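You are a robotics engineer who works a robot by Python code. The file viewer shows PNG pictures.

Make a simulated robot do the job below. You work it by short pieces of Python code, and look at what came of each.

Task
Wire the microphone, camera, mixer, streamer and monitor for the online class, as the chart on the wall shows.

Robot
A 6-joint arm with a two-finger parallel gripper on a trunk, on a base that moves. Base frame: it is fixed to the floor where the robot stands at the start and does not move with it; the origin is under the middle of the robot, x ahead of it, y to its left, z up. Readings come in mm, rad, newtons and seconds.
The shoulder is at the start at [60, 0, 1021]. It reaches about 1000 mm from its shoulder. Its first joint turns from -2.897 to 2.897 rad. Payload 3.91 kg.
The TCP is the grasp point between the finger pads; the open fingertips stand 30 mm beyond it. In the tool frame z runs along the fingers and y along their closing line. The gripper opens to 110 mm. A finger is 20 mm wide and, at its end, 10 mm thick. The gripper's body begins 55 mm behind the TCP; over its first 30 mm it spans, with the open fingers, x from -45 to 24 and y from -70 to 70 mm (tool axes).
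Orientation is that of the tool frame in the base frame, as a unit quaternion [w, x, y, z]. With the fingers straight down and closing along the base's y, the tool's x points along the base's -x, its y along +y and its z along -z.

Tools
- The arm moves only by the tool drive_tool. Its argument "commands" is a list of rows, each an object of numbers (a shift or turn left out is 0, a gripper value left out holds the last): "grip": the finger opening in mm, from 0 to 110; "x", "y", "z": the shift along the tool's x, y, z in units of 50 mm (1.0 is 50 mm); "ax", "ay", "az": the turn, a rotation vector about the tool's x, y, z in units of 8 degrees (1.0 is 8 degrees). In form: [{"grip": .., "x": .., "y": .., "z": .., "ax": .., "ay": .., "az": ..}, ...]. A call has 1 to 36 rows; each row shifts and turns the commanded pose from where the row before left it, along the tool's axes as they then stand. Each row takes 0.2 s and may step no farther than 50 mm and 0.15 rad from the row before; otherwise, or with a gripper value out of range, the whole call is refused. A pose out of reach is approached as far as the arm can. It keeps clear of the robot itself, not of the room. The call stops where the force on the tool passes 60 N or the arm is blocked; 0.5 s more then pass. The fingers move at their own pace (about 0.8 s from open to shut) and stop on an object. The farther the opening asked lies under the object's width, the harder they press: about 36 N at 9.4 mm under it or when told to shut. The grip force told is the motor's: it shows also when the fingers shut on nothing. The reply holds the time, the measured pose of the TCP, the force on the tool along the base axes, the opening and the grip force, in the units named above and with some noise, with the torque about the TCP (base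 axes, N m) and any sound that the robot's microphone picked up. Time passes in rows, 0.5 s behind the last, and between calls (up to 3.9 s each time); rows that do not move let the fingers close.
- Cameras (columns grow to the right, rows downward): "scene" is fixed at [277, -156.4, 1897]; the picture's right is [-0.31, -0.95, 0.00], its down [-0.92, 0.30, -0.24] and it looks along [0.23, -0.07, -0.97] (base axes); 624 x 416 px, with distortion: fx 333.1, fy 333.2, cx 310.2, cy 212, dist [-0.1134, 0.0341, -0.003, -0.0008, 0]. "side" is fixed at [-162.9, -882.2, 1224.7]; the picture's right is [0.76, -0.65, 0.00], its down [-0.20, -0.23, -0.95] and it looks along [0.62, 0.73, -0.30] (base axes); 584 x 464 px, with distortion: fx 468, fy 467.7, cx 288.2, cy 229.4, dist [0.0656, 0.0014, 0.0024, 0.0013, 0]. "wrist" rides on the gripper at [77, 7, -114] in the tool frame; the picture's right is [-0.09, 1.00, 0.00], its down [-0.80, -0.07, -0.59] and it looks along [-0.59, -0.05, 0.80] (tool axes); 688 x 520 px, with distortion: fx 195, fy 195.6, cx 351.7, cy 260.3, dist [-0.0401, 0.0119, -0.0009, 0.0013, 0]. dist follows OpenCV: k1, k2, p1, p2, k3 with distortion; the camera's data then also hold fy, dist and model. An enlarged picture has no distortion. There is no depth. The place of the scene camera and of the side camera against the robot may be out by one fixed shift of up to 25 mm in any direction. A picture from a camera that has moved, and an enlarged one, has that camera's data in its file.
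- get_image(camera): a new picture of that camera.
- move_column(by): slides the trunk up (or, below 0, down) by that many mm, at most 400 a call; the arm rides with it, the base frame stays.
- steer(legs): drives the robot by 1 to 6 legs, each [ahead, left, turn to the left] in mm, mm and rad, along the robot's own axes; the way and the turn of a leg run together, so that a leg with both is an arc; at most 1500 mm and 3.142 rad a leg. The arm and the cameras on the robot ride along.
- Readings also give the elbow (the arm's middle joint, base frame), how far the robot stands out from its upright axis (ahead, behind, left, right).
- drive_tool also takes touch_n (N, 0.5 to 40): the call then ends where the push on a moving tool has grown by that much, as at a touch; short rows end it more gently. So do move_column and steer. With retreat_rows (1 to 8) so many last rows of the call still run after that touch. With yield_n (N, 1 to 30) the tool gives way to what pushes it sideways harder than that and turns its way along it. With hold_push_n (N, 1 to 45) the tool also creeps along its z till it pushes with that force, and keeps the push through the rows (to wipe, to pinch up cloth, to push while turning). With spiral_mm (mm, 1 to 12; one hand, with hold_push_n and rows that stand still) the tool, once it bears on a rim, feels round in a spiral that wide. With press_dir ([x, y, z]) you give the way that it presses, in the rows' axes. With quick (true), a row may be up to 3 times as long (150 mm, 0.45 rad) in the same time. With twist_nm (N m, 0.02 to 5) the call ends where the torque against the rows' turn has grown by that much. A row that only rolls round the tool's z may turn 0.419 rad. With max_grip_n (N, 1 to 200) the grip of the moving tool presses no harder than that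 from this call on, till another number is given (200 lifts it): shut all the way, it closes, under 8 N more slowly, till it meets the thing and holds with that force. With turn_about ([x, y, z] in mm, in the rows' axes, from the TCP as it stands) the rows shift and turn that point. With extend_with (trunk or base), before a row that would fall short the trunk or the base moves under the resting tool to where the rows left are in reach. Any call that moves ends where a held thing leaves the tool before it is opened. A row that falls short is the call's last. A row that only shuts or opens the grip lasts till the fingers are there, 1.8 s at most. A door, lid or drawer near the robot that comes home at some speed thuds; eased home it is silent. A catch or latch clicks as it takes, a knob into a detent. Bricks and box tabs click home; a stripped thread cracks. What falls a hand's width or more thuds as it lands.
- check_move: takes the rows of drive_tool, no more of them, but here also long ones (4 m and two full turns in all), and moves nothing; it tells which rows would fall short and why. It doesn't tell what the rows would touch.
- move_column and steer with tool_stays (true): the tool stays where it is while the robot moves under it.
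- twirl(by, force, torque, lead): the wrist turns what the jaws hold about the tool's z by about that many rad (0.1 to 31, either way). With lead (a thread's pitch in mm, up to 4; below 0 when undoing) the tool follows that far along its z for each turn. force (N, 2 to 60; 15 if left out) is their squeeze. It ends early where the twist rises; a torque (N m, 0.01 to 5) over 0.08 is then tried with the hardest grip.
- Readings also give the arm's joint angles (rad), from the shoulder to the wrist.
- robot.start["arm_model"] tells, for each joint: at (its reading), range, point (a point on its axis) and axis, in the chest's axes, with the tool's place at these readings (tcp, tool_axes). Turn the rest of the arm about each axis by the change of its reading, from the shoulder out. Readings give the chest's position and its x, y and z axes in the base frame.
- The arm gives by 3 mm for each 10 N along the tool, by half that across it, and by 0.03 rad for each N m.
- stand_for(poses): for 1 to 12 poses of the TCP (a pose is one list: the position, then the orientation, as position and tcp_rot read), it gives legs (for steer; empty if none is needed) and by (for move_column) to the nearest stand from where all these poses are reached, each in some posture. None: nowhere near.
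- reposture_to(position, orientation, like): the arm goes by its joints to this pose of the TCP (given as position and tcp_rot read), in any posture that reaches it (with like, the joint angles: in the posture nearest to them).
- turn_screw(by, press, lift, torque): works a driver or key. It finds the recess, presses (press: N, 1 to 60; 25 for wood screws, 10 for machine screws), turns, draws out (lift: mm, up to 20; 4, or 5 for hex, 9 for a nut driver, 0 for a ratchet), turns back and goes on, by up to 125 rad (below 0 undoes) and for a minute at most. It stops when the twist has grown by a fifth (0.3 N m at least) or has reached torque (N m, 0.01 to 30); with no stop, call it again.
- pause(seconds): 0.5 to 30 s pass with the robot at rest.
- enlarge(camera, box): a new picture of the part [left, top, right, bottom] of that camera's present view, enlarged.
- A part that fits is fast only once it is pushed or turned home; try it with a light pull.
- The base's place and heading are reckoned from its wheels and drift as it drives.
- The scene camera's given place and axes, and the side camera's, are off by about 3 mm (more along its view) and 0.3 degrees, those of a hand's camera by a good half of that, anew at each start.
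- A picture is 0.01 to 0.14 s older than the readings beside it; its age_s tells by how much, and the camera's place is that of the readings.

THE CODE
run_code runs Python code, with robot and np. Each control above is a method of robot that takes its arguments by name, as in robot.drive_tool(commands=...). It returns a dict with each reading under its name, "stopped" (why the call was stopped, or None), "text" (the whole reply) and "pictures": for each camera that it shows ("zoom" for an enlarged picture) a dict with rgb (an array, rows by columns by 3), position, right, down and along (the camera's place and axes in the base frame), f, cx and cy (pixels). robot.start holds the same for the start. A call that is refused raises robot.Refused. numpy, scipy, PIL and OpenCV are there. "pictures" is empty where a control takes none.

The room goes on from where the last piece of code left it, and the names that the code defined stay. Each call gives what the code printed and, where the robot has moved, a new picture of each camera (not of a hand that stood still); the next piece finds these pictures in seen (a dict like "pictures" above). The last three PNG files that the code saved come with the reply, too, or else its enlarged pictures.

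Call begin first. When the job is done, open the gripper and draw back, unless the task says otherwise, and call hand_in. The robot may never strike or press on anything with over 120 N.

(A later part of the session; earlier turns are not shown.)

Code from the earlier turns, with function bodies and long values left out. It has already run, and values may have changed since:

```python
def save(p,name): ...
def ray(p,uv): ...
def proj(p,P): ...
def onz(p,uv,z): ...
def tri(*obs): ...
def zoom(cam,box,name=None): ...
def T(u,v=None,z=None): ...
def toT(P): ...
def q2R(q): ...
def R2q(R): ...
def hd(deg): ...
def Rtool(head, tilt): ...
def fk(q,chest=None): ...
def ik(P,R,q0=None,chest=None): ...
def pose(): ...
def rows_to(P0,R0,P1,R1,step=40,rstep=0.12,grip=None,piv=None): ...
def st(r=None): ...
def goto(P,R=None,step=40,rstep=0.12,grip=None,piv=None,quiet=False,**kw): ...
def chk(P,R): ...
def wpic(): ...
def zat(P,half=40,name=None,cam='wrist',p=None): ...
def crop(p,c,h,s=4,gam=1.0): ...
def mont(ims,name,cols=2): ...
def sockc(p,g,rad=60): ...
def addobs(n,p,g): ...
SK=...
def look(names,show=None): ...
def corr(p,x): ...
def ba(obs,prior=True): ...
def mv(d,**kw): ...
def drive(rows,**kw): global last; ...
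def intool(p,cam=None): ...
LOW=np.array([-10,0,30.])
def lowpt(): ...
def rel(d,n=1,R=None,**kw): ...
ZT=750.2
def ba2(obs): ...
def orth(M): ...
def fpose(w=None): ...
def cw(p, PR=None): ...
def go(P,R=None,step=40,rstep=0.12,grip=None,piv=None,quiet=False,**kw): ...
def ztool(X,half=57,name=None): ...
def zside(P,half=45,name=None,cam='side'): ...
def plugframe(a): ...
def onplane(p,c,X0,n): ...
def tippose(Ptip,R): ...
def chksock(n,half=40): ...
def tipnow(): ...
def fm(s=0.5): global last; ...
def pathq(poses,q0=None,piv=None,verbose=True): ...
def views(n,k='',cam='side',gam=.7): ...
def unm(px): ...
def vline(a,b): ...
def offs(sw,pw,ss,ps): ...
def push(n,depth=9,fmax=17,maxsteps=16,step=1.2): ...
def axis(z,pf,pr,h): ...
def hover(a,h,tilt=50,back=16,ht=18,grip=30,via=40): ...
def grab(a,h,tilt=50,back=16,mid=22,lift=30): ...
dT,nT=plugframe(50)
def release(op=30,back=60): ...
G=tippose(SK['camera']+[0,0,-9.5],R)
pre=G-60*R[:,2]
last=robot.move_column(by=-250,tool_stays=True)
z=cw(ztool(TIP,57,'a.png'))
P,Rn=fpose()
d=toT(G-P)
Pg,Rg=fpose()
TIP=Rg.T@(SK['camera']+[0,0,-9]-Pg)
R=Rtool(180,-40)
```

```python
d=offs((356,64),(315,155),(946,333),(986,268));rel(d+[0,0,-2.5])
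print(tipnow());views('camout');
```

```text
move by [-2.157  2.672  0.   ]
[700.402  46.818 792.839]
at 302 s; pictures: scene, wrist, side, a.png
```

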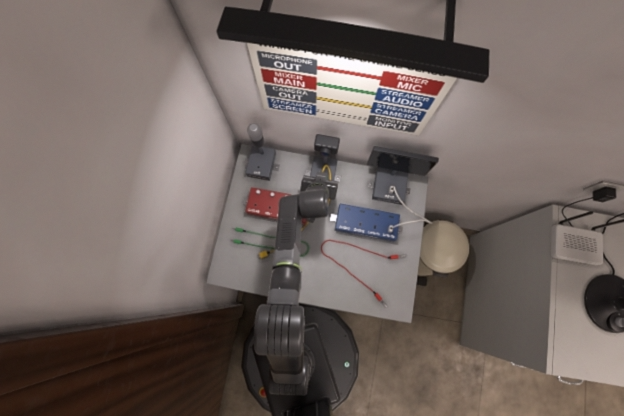

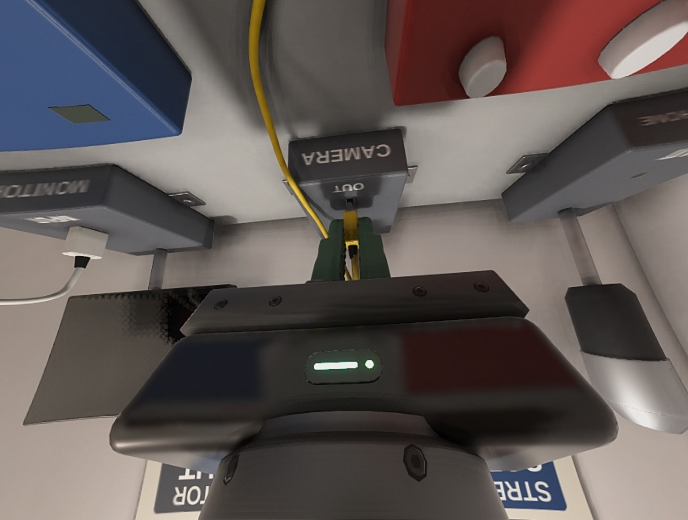

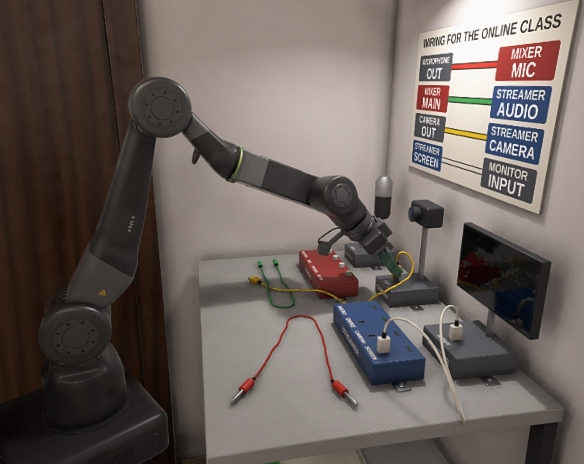

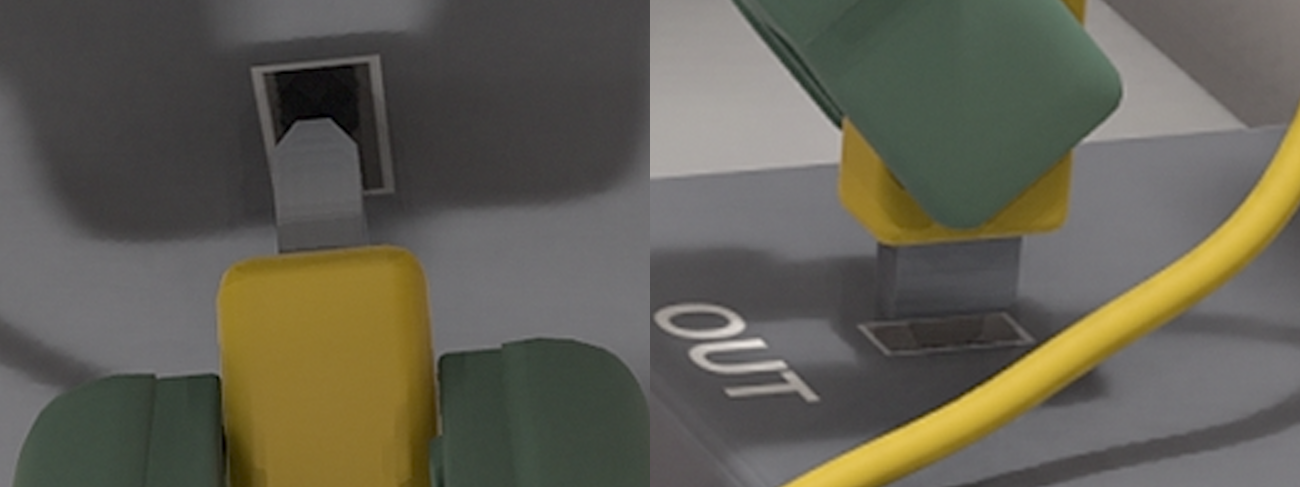

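```python
d=offs((323,127),(315,155),(946,333),(947,290));rel(d)
rel((0,0,-7),14,touch_n=4);print(tipnow(),fm())
if tipnow()[2]<789.8: print(push('camout'))
views('camout');
```

```text
move by [0.472 0.54  0.   ]
  | stopped in row 14: the force on the tool changed by as much as was asked; the commanded pose now lies on the row's line, as far along as the tool got
[701.776  45.979 788.672] [ 0.452 -2.264 -0.5  ]
[701.552  45.472 788.66 ] [ 0.132 -2.098  2.8  ] [-0.146 -0.046 -0.04 ]
[701.517  45.841 788.253] [ 1.067 -0.896  5.   ] [-0.072 -0.097 -0.01 ]
[701.565  45.947 788.015] [ 0.99  -0.138  4.6  ] [-0.031 -0.109  0.02 ]
[701.375  45.937 786.545] [-0.992 -0.892  7.2  ] [ 0.017 -0.093  0.02 ]
[701.974  46.279 786.579] [-1.119 -1.076  8.6  ] [ 0.017 -0.093  0.01 ]
[702.275  46.375 786.486] [1.69  0.249 8.1  ] [-0.015 -0.18   0.01 ]
[702.243  45.994 785.422] [-1.169 -2.018 11.   ] [-0.084 -0.138 -0.02 ]
  | heard: snap
[701.895  45.618 783.58 ] [-0.992 -0.892  7.6  ] [-0.056 -0.043  0.01 ]
[701.552  46.12  781.737] [-1.72  -0.609 10.4  ] [-0.023 -0.082 -0.01 ]
[701.767  46.233 781.794] [-2.176 -0.404 11.3  ] [-0.043 -0.047 -0.01 ]
[702.314  46.081 781.711] [ 1.374 -2.897 15.   ] [-0.096 -0.156 -0.01 ]
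[702.014  45.847 781.365] [ 0.961 -0.497 15.3  ] [-0.033 -0.167  0.02 ]
[701.901  45.947 781.318] [ 0.728 -0.283 17.   ] [-0.02  -0.171 -0.01 ]
[701.334  45.973 781.406] [ 0.728 -0.283 20.6  ] [-0.042 -0.172 -0.02 ]
True
at 323 s; pictures: scene, wrist, side, a.png
```

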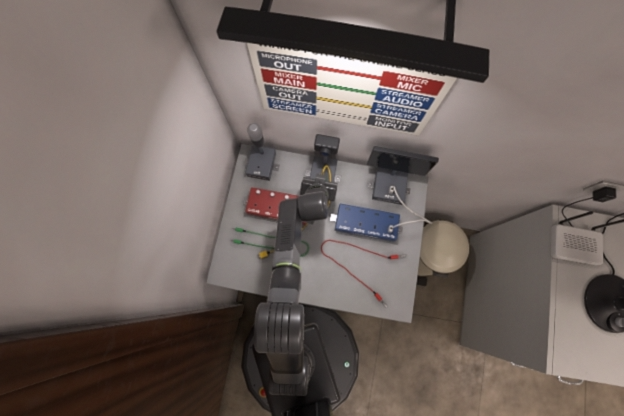

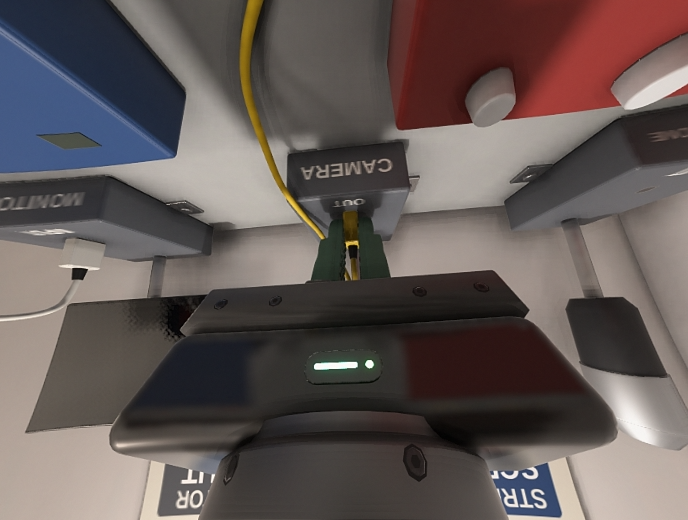

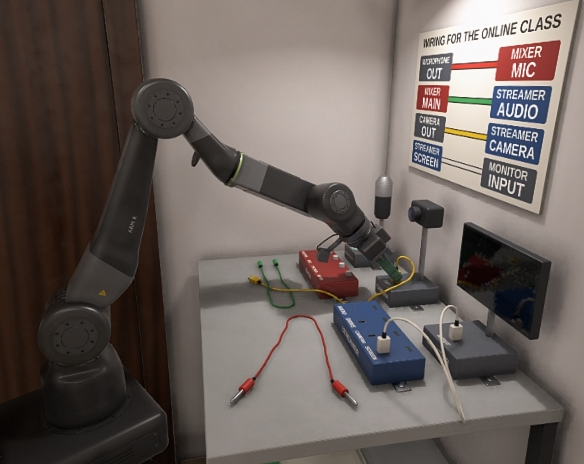

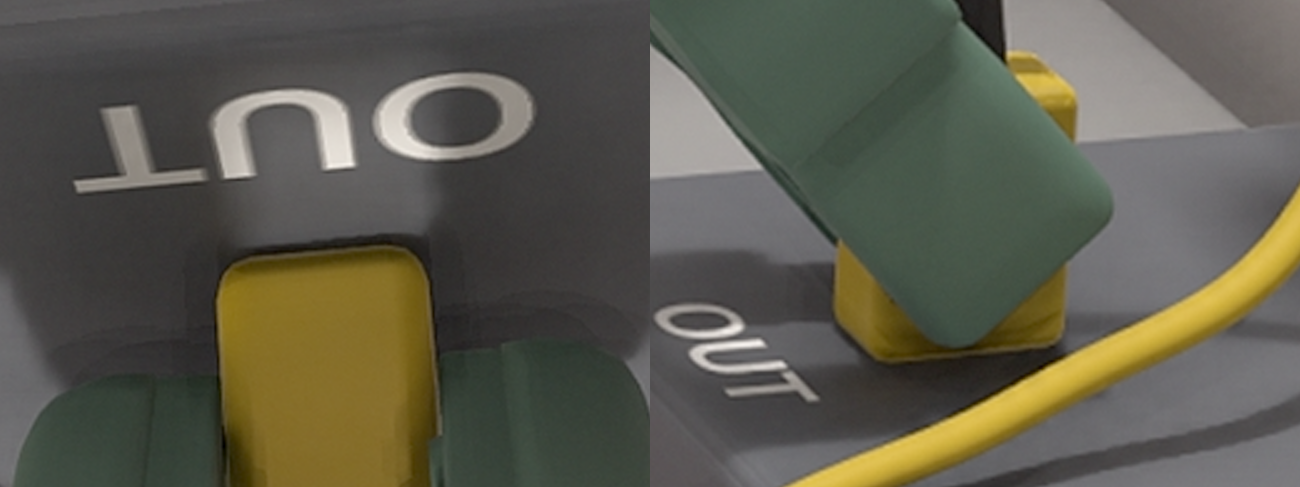

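```python
release(22,70)
rel((-30,0,50),2)
go(T(480,30,950),Rtool(180,0));go(T(440,100,900),Rtool(90,36),grip=110)
w=cw(wpic());za=cw(zat(T(420,220,755),85,'a.png',p=w));zoom('side',[200,230,450,400],'b.png');
```

```text
[ 1.19 -2.77 11.2 ]
[-1.663 -0.92   5.5  ]
[ 0.579 -2.08   4.2  ]
  | mean force: [-0.09, -0.04, -0.01]
t 330.0 T [641.269  45.373 876.5  ] z [ 0.644  0.002 -0.765] x [-0.765  0.005 -0.644] F [ 0.067 -0.534  0.4  ] open 21.7 gf 0.1 q [ 0.33   0.407  0.     1.501 -0.213  0.548  0.319]  
t 333.0 T [482.2    29.035 950.7  ] z [-0.001  0.004 -1.   ] x [-1.     0.002  0.001] F [-1.651 -0.114  0.2  ] open 21.7 gf 0.0 q [0.353 0.262 0.    1.293 0.003 1.587 0.154]  
t 336.3 T [437.979  98.854 899.4  ] z [-0.005  0.586 -0.81 ] x [0.003 0.81  0.586] F [0.748 0.3   1.5  ] open 110.2 gf 0.1 q [0.497 0.213 0.    1.499 0.632 1.456 1.494]
at 336 s; pictures: scene, wrist, side, a.png, b.png
```

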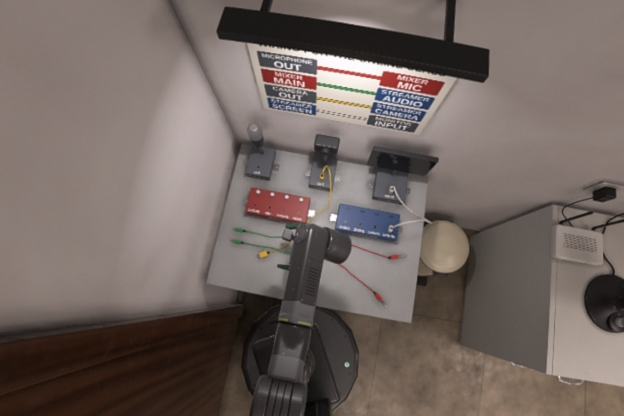

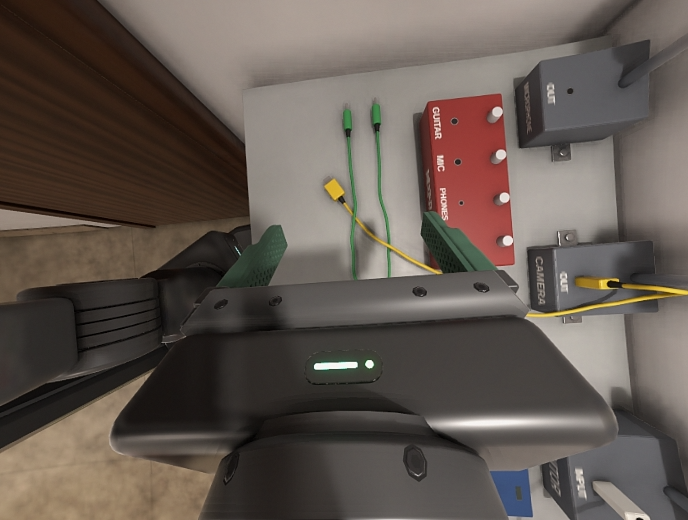

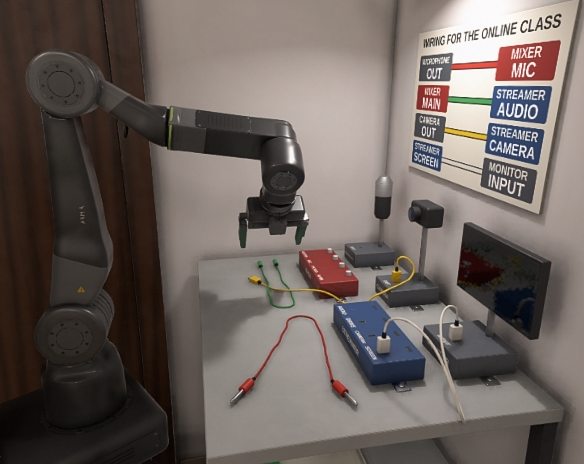

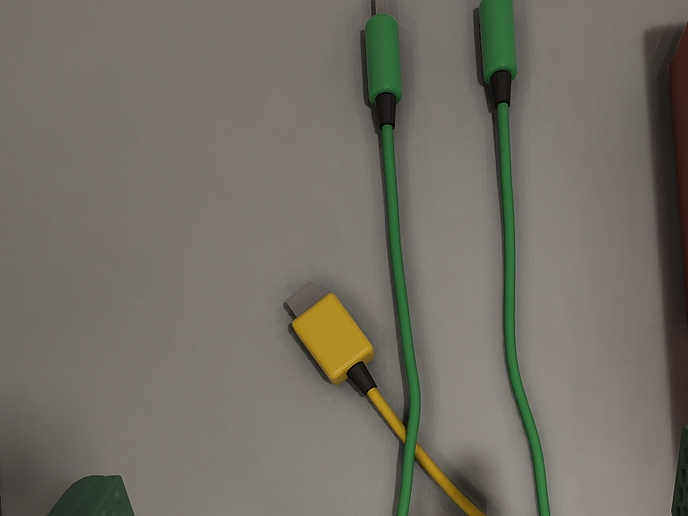

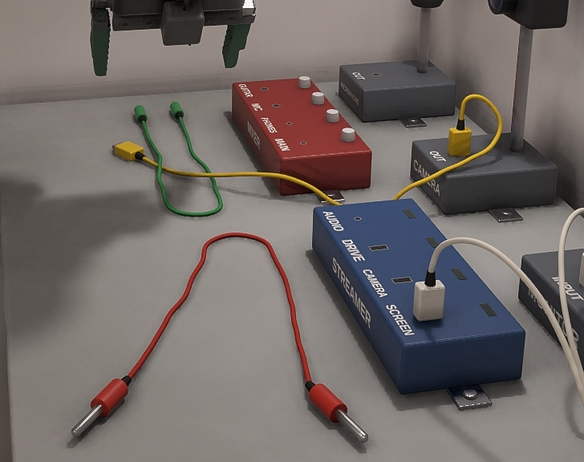

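```python
a,b,h=axis(za,(381,17),(385,92),ZT+5.5);axis(za,(494,-4),(500,70),ZT+5.5);axis(za,(312,308),(353,364),760.5)
for c in [(420,130),(425,255)]: print('mixer foot',toT(onz(w,c,750)))
z=hover(a,h,ht=22,grip=24)
```

```text
front [439.061 305.965 755.7  ] rear [438.392 279.134 755.7  ] head 88.57261243687888 len 26.839159290612738
front [479.789 308.511 755.7  ] rear [479.893 282.175 755.7  ] head 90.2266598124584 len 26.33557246916515
front [406.554 202.727 760.5  ] rear [419.608 181.492 760.5  ] head 121.58135687821584 len 24.925877507763477
mixer foot [541.285 269.253 750.   ]
mixer foot [533.909  90.464 750.   ]
t 338.6 T [439.801 272.197 802.4  ] z [ 0.024  0.769 -0.639] x [0.021 0.639 0.769] F [ 0.088  0.048 -0.3  ] open 24.0 gf 0.1 q [0.194 0.387 0.    1.655 1.012 1.023 1.384]
at 339 s; pictures: scene, wrist, side, a.png
```

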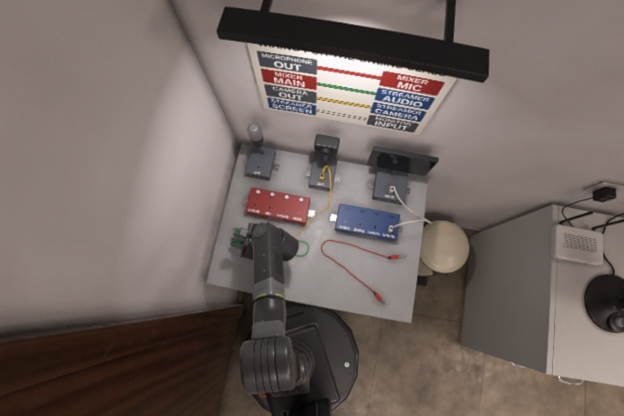

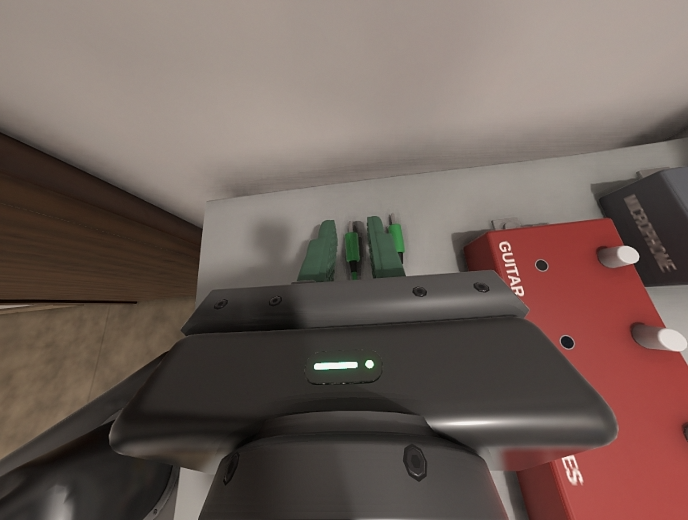

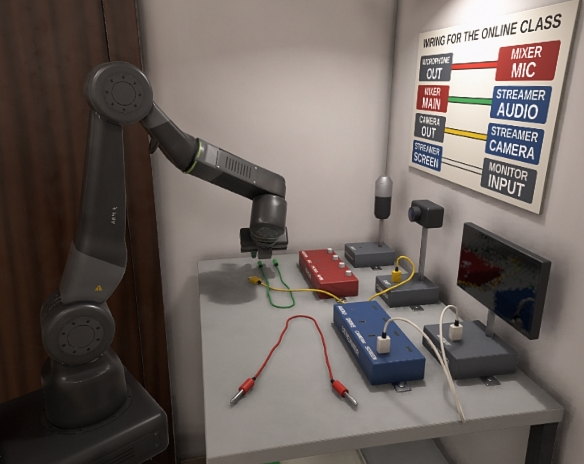

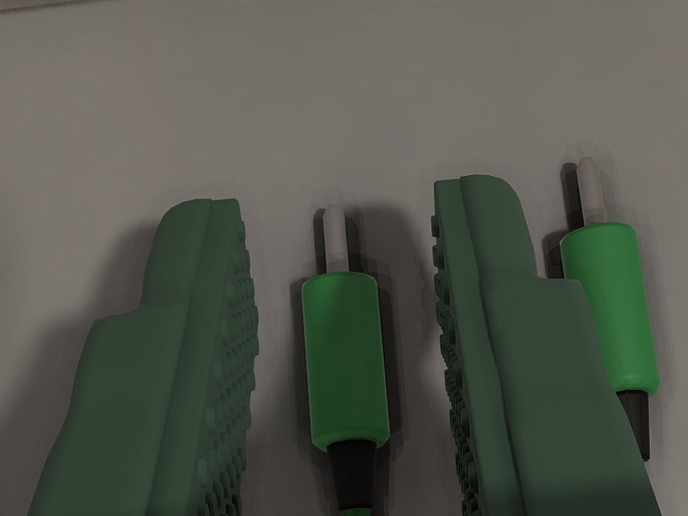

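```python
a,b,h=axis(z,(339.5,281),(350.5,441),ZT+5.7);axis(z,(333,205),(350.5,441),ZT+5.7)
print(np.linalg.norm(onz(z,(302,290),ZT+5.7)-onz(z,(378,285),ZT+5.7)))
print(grab(a,h,mid=15))
zb=ztool((0,0,30),57,'a.png')
```

```text
front [437.544 302.88  755.9  ] rear [436.73  276.644 755.9  ] head 88.22246294950708 len 26.248872905468694
front [437.747 316.028 755.9  ] rear [436.73  276.644 755.9  ] head 88.52181970885925 len 39.397051108736164
12.103356161971442
  | stopped in row 10: the force on the tool changed by as much as was asked; the commanded pose now lies on the row's line, as far along as the tool got
touch 749.9681348348892
  | mean force: [0.05, 0.04, 0.05]
  | mean force: [0.17, 0.0, -0.09]
t 345.4 T [435.079 271.642 778.7  ] z [ 0.021  0.768 -0.64 ] x [0.021 0.64  0.768] F [ 0.223  0.009 -0.1  ] open 10.3 gf 36.5 q [0.199 0.422 0.    1.686 1.045 0.993 1.318]  
t 346.4 T [434.018 270.255 808.2  ] z [ 0.024  0.769 -0.639] x [0.021 0.639 0.769] F [-0.389 -0.33   0.4  ] open 10.3 gf 36.0 q [0.194 0.365 0.    1.66  1.002 1.031 1.403]  
True
at 347 s; pictures: scene, wrist, side, b.png, a.png
```

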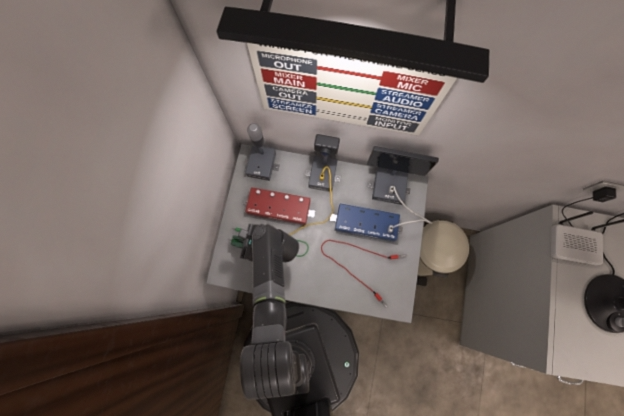

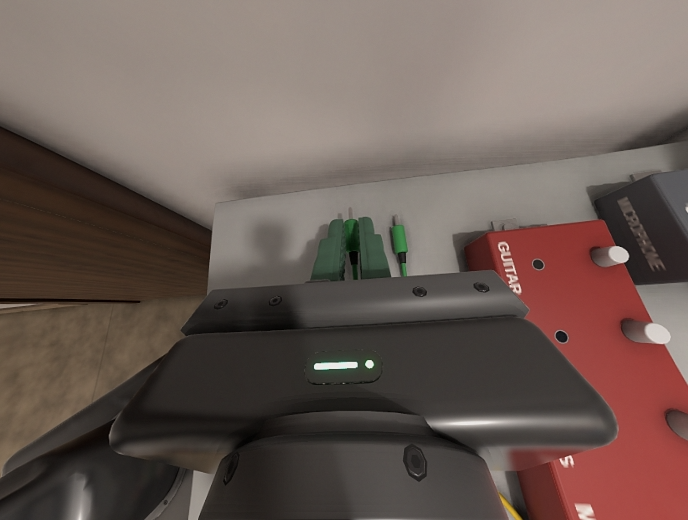

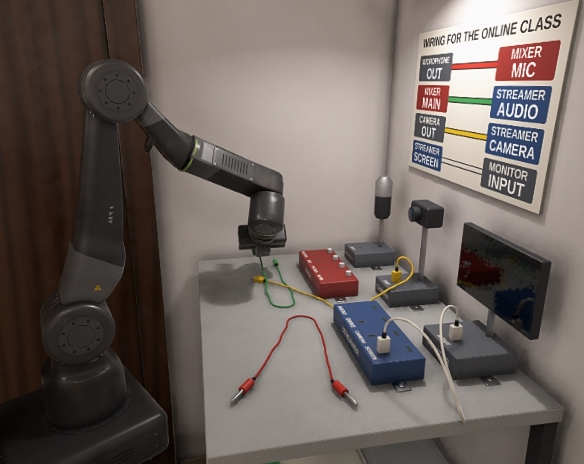

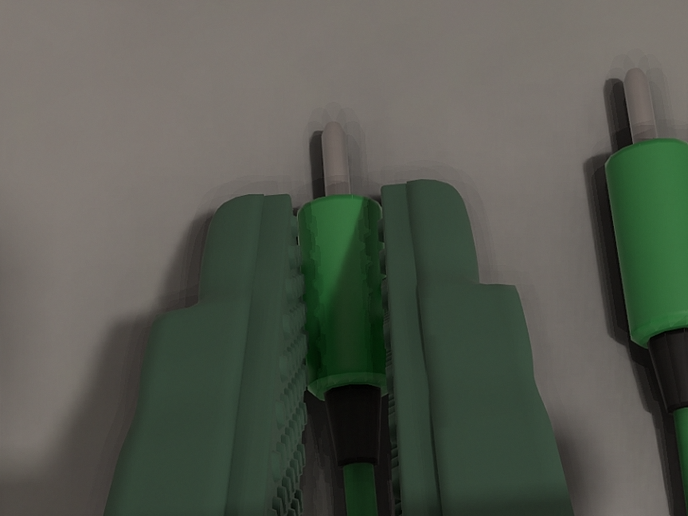

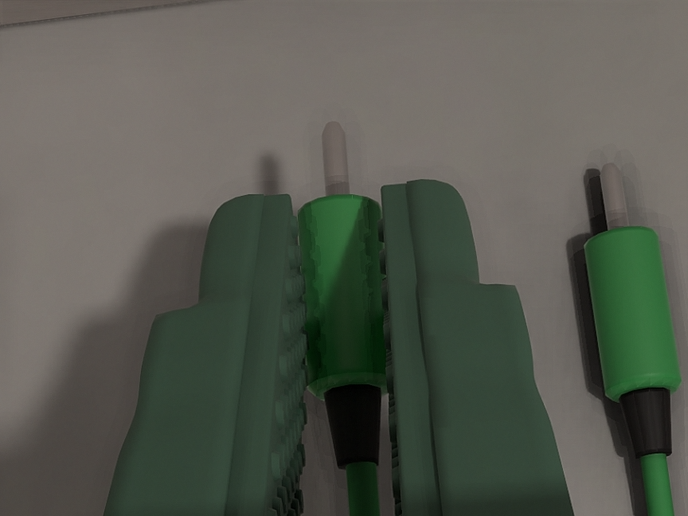

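```python
def lay(u,v,h,tilt=50,op=22,up=70):
    R=Rtool(h,tilt);go(T(u,v,ZT+35)-R@LOW,R,step=20,piv=LOW)
    go(T(u,v,ZT+6)-R@LOW,R,step=10,touch_n=4,quiet=True)
    if not last['stopped']: rel((0,0,-9),14,touch_n=2)
    P,Rn=fpose();print('touch',toT(P+Rn@LOW))
    rel((0,0,0.8));drive([dict(grip=op)]);rel((0,0,up),4);st()
R=Rtool(108,50);go(T(375,270,ZT+50)-R@LOW,R,step=20,piv=LOW)
lay(325,215,128)
w=cw(wpic());zoom('side',[200,230,450,400],'b.png');
```

```text
t 348.0 T [379.471 254.824 827.9  ] z [-0.234  0.725 -0.647] x [-0.204  0.614  0.762] F [-0.302 -0.281  0.6  ] open 10.3 gf 36.0 q [0.197 0.328 0.    1.648 0.908 1.318 1.246]  
t 349.4 T [337.376 201.596 813.3  ] z [-0.478  0.602 -0.639] x [-0.393  0.505  0.769] F [ 0.583 -0.02   0.3  ] open 10.3 gf 36.2 q [0.257 0.363 0.    1.679 0.777 1.559 0.956]  
  | stopped in row 11: the force on the tool changed by as much as was asked; the commanded pose now lies on the row's line, as far along as the tool got
touch [323.569 214.358 750.625]
  | mean force: [-0.07, 0.22, -0.12]
t 356.2 T [332.989 203.741 849.2  ] z [-0.474  0.601 -0.644] x [-0.398  0.506  0.765] F [ 0.223  0.009 -0.3  ] open 22.2 gf 0.1 q [0.25  0.291 0.    1.642 0.78  1.627 1.031]
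at 356 s; pictures: scene, wrist, side, b.png
```

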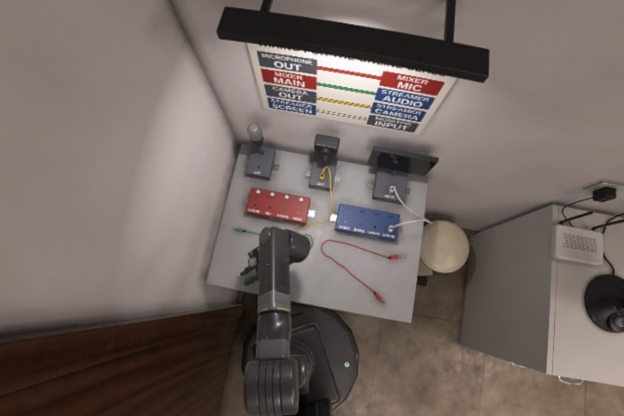

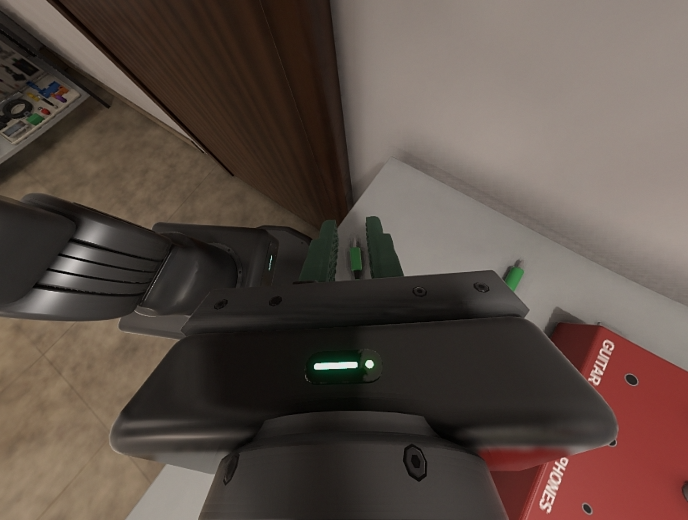

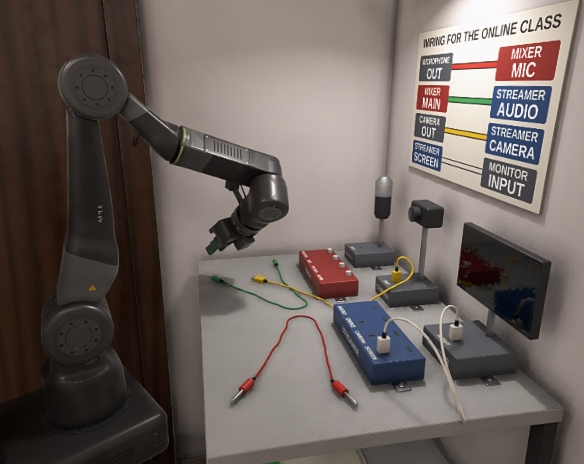

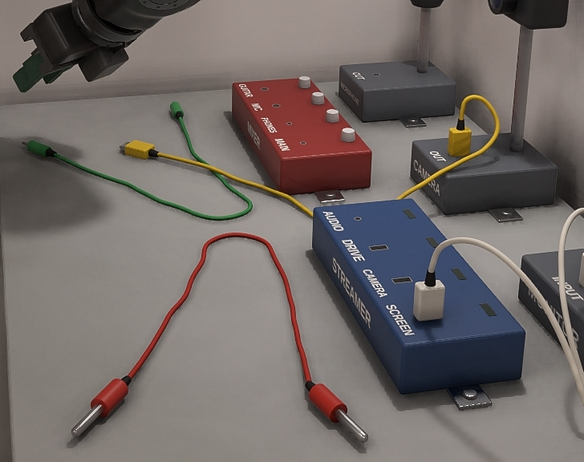

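```python
go(T(410,170,860),Rtool(130,40),grip=30)
z=cw(ztool((-5,0,90),57,'b.png'))
```

```text
t 357.2 T [411.677 168.301 860.8  ] z [-0.413  0.495 -0.765] x [-0.486  0.59   0.644] F [ 0.359 -0.03   0.5  ] open 30.4 gf 0.1 q [0.298 0.38  0.    1.436 0.609 1.677 1.042]
at 357 s; pictures: scene, wrist, side, b.png
```

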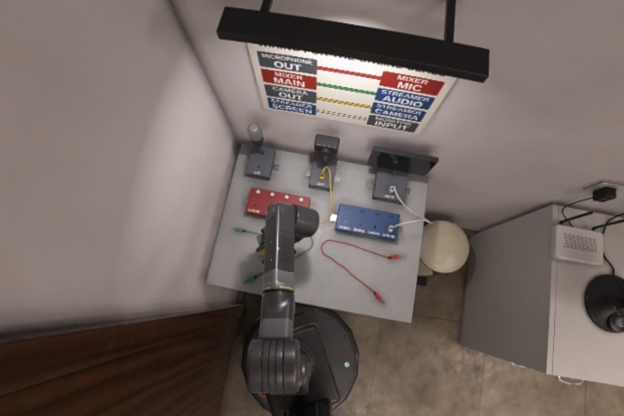

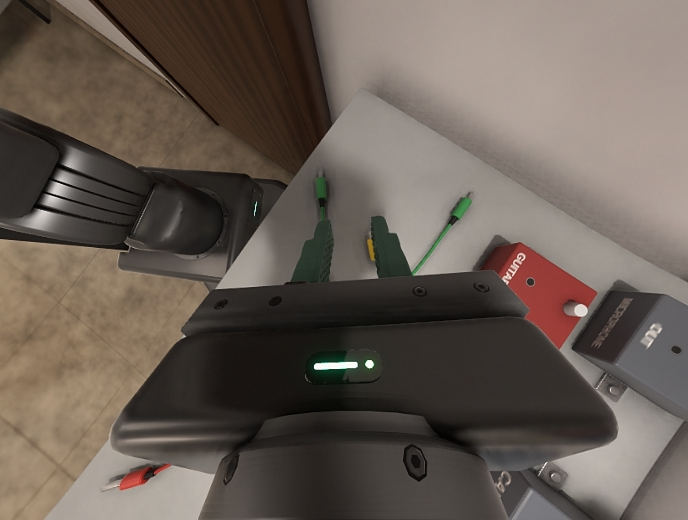

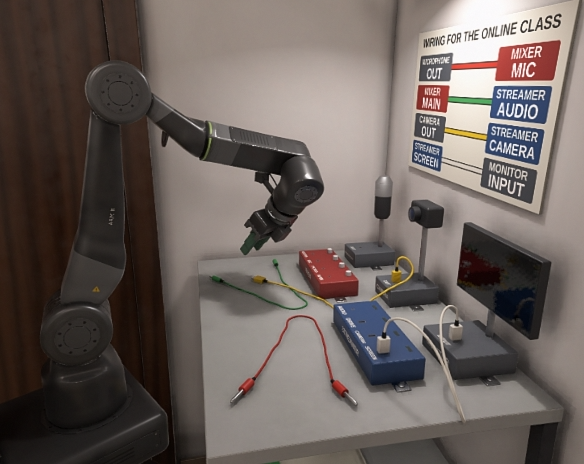

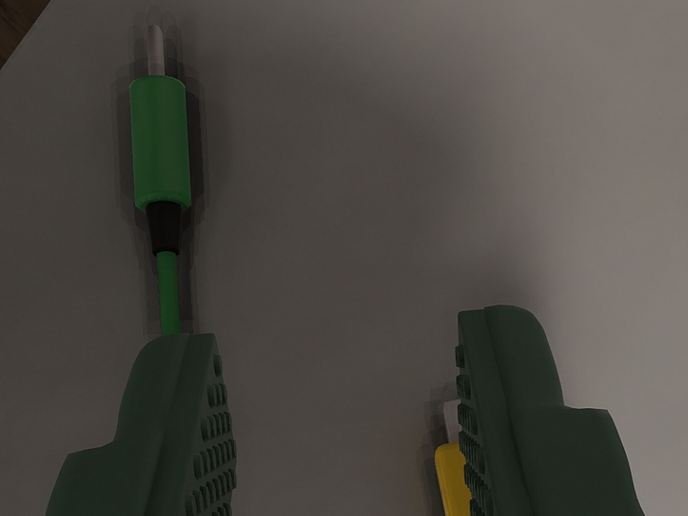

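```python
a,b,h=axis(z,(434,448),(443,515),760.5)
a=a+toT(hd(h-90))*9.3;print(a)
z=hover(a,h,ht=25,via=20)
```

```text
front [407.255 195.437 760.5  ] rear [416.565 185.317 760.5  ] head 132.61551677790135 len 13.751433957194399
[414.099 201.734 760.5  ]
t 358.6 T [435.871 178.484 801.2  ] z [-0.522  0.562 -0.642] x [-0.434  0.473  0.767] F [0.311 0.058 0.1  ] open 30.4 gf 0.1 q [0.335 0.579 0.    1.393 0.705 1.707 0.895]
at 359 s; pictures: scene, wrist, side, a.png
```

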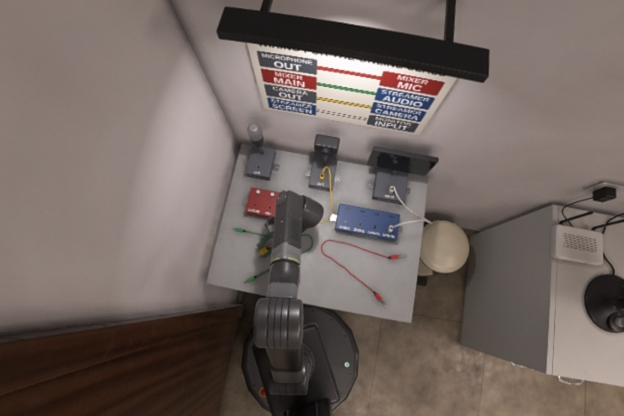

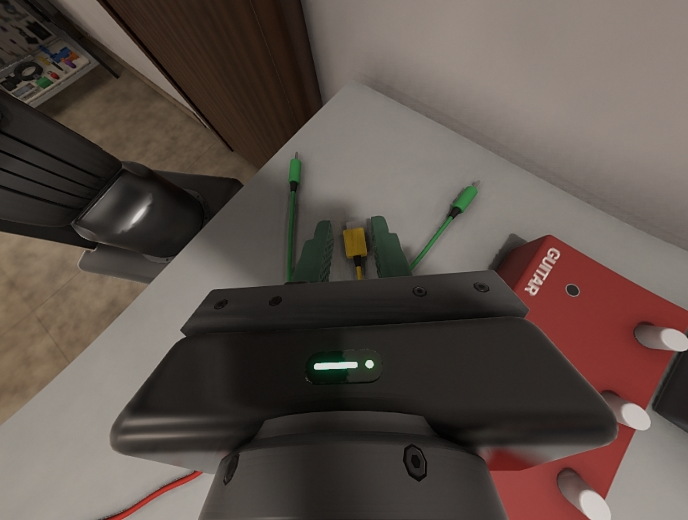

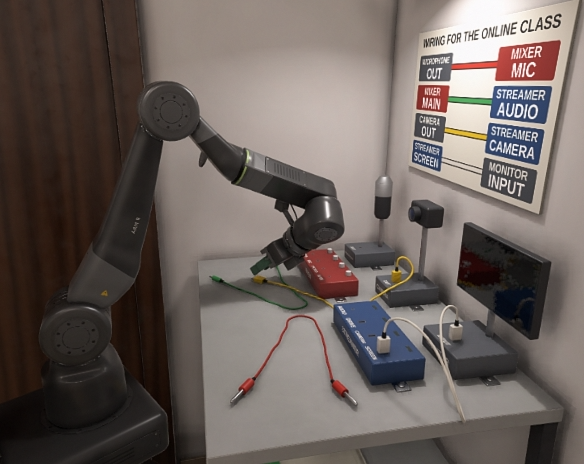

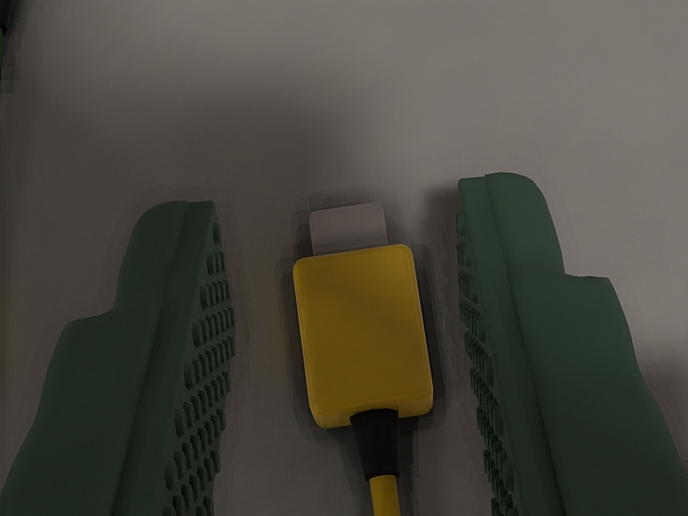

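```python
a,b,h=axis(z,(352,251),(372,405),760.5)
print(grab(a,h))
zb=ztool((0,0,30),57,'a.png')
```

```text
front [413.883 202.666 760.5  ] rear [431.863 185.196 760.5  ] head 135.82414989426908 len 25.069090074694028
  | stopped in row 12: the force on the tool changed by as much as was asked; the commanded pose now lies on the row's line, as far along as the tool got
touch 749.7724055484991
  | mean force: [-0.17, 0.11, 0.1]
  | mean force: [0.13, -0.11, -0.05]
t 364.8 T [436.805 179.687 777.7  ] z [-0.55   0.538 -0.638] x [-0.457  0.446  0.77 ] F [ 0.281 -0.302 -0.1  ] open 17.9 gf 35.6 q [0.323 0.627 0.    1.4   0.686 1.686 0.829]  
t 365.9 T [436.176 180.825 808.6  ] z [-0.55   0.538 -0.638] x [-0.457  0.446  0.77 ] F [0.078 0.272 0.   ] open 17.9 gf 35.8 q [0.321 0.581 0.    1.372 0.693 1.742 0.878]  
True
at 366 s; pictures: scene, wrist, side, b.png, a.png
```

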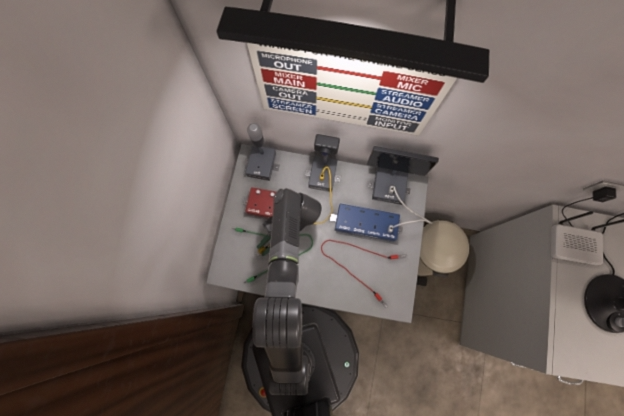

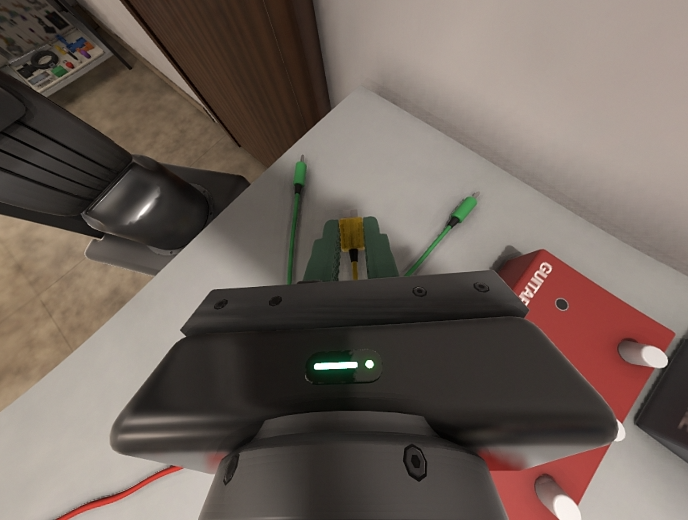

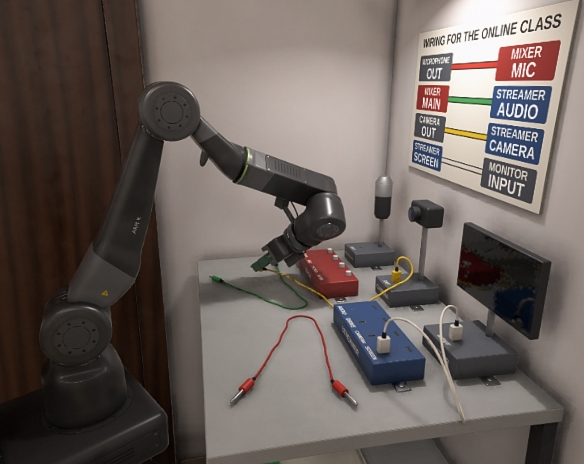

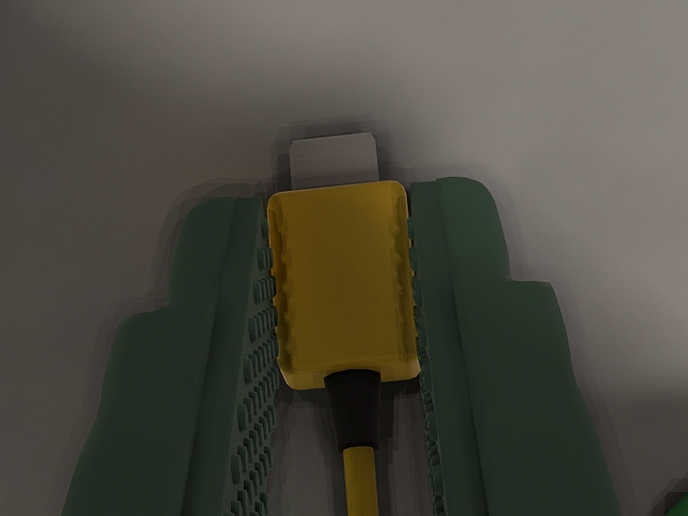

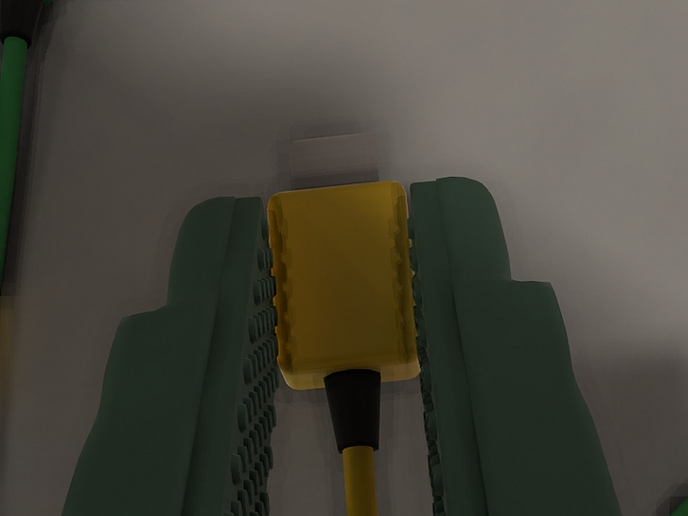

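```python
X=onplane(intool(zb),(332,136),LOW+6.2*nT,nT);TIP=X-1.5*nT;print(TIP)
way=[((415,190,860),Rtool(130,40)),((430,0,910),Rtool(105,0)),((500,-230,925),Rtool(90,-20)),((620,-290,925),Rtool(90,-40)),((635,-175,885),Rtool(90,-40)),((600,-160,835),Rtool(90,-40))]
pathq([(tippose(T(p),R),R) for p,R in way]+[(tippose(SK['camera']-[0,0,10],Rtool(90,-40)),Rtool(90,-40))],piv=TIP)
```

```text
[ 9.846 -0.365 46.34 ]
q [0.33 0.41 0.   1.31 0.61 1.77 1.07] min|q6| 1.75 max|q6| 1.77 max|q5| 0.69 max|q7| 1.07 maxq4 1.37 e 0.0 elbow [ 177.   52. 1187.] wrist [ 524.   61. 1046.]
q [0.44 0.15 0.   1.4  0.   1.59 1.38] min|q6| 1.59 max|q6| 1.76 max|q5| 0.57 max|q7| 1.38 maxq4 1.40 e 0.0 elbow [  69.   31. 1205.] wrist [ 433.   -9. 1161.]
q [ 0.77  0.39  0.    1.17 -0.34  1.49  1.32] min|q6| 1.49 max|q6| 1.59 max|q5| 0.34 max|q7| 1.37 maxq4 1.39 e 0.0 elbow [ 168.   -1. 1189.] wrist [ 500. -153. 1165.]
q [ 0.7   0.67  0.    0.92 -0.69  1.43  1.43] min|q6| 1.43 max|q6| 1.49 max|q5| 0.69 max|q7| 1.43 maxq4 1.15 e 0.0 elbow [ 278.  -15. 1140.] wrist [ 620. -136. 1124.]
q [ 0.51  0.66  0.    1.04 -0.7   1.46  1.66] min|q6| 1.43 max|q6| 1.46 max|q5| 0.70 max|q7| 1.66 maxq4 1.04 e 0.0 elbow [ 280.   30. 1141.] wrist [ 635.  -21. 1084.]
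q [ 0.48  0.61  0.    1.28 -0.72  1.34  1.8 ] min|q6| 1.34 max|q6| 1.46 max|q5| 0.72 max|q7| 1.80 maxq4 1.28 e 0.0 elbow [ 260.   35. 1153.] wrist [ 600.   -6. 1034.]
q [ 0.48  0.59  0.    1.48 -0.76  1.21  1.92] min|q6| 1.21 max|q6| 1.33 max|q5| 0.76 max|q7| 1.92 maxq4 1.48 e 0.0 elbow [ 253.   35. 1157.] wrist [568.  -6. 980.]
at 366 s; pictures: none, as the robot has not moved
```

```python
def carry(way,step=20):
    for p,R in way:
        go(tippose(T(p),R),R,piv=TIP,step=step)
        if last['stopped'] or np.linalg.norm(last['contact_force'])>4: print('HALT');return False
    return True
carry(way)
zoom('side',[300,220,500,400],'b.png');
```

```text
t 367.2 T [438.48  160.958 887.6  ] z [-0.414  0.493 -0.765] x [-0.494  0.584  0.643] F [ 0.397 -0.923  0.   ] open 17.9 gf 35.9 q [0.326 0.412 0.    1.311 0.607 1.772 1.065]  
t 370.3 T [434.091  -8.776 958.7  ] z [ 0.006 -0.001 -1.   ] x [-0.258  0.966 -0.002] F [-0.408  0.117 -0.2  ] open 17.9 gf 36.2 q [ 0.433  0.148  0.     1.401 -0.005  1.585  1.382]  
t 374.1 T [ 501.465 -223.952  968.4  ] z [-0.003 -0.34  -0.94 ] x [ 0.007  0.94  -0.34 ] F [-0.573 -0.203  0.   ] open 17.8 gf 36.1 q [ 0.764  0.396  0.     1.164 -0.337  1.492  1.33 ]  
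t 376.8 T [ 620.167 -265.827  966.4  ] z [-0.001 -0.644 -0.765] x [-0.005  0.765 -0.644] F [ 0.534  0.067 -0.6  ] open 17.8 gf 36.2 q [ 0.7    0.667  0.     0.927 -0.693  1.428  1.431]  
t 378.7 T [ 635.994 -151.478  926.5  ] z [-0.002 -0.637 -0.77 ] x [ 0.004  0.77  -0.637] F [ 0.223  0.009 -0.1  ] open 17.8 gf 35.8 q [ 0.504  0.667  0.     1.035 -0.696  1.471  1.662]  
t 380.1 T [ 600.857 -138.573  877.   ] z [ 0.002 -0.644 -0.765] x [-0.001  0.765 -0.644] F [ 0.281 -0.302 -0.7  ] open 17.8 gf 36.0 q [ 0.48   0.609  0.     1.281 -0.723  1.34   1.798]
at 380 s; pictures: scene, wrist, side, b.png
```

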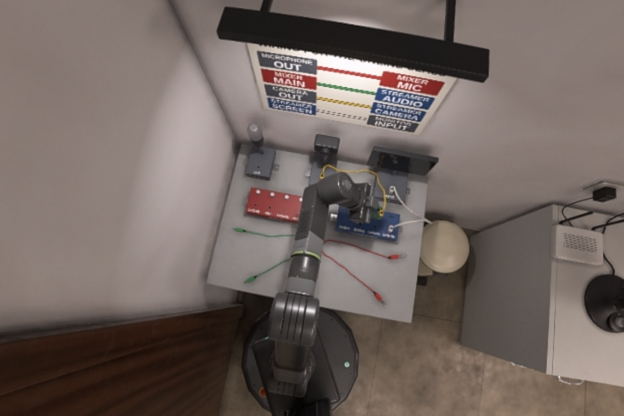

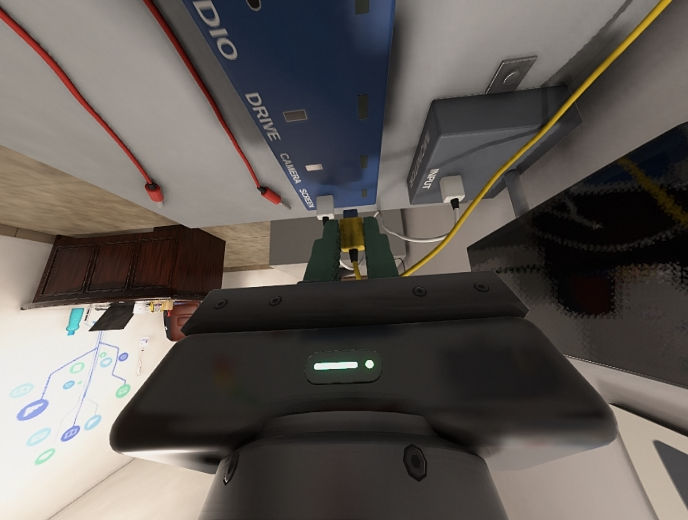

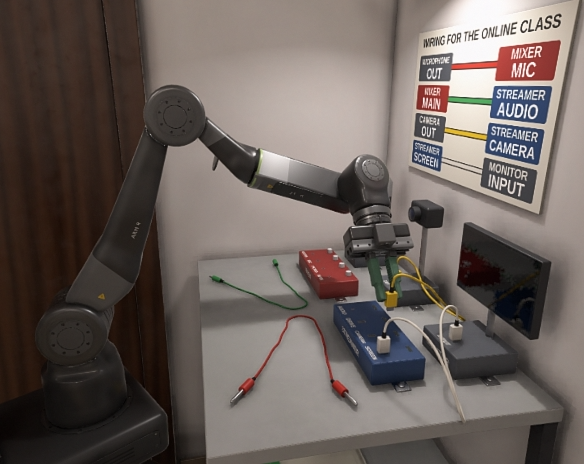

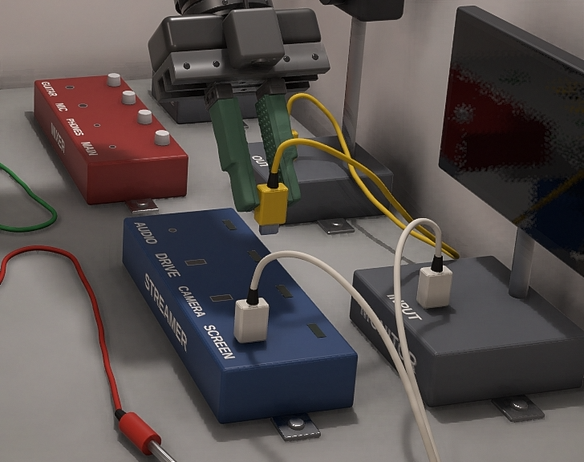

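```python
R=Rtool(90,-40)
go(tippose(SK['camera']+T(0.8,0,22),R),R,step=15)
go(tippose(SK['camera']+T(0.8,0,3.5),R),R,step=8,touch_n=4)
print(tipnow());views('camera');
```

```text
t 381.0 T [ 570.175 -138.06   855.1  ] z [ 0.002 -0.644 -0.765] x [-0.001  0.765 -0.644] F [-0.981 -0.086 -0.2  ] open 17.8 gf 35.7 q [ 0.48   0.564  0.     1.421 -0.74   1.272  1.862]  
t 382.2 T [ 567.07  -136.578  834.2  ] z [ 0.001 -0.643 -0.765] x [-0.002  0.765 -0.643] F [ 0.292  0.505 -0.1  ] open 17.8 gf 35.6 q [ 0.478  0.579  0.     1.461 -0.752  1.232  1.904]  
[ 566.214 -158.993  792.986]
at 382 s; pictures: scene, wrist, side, a.png
```

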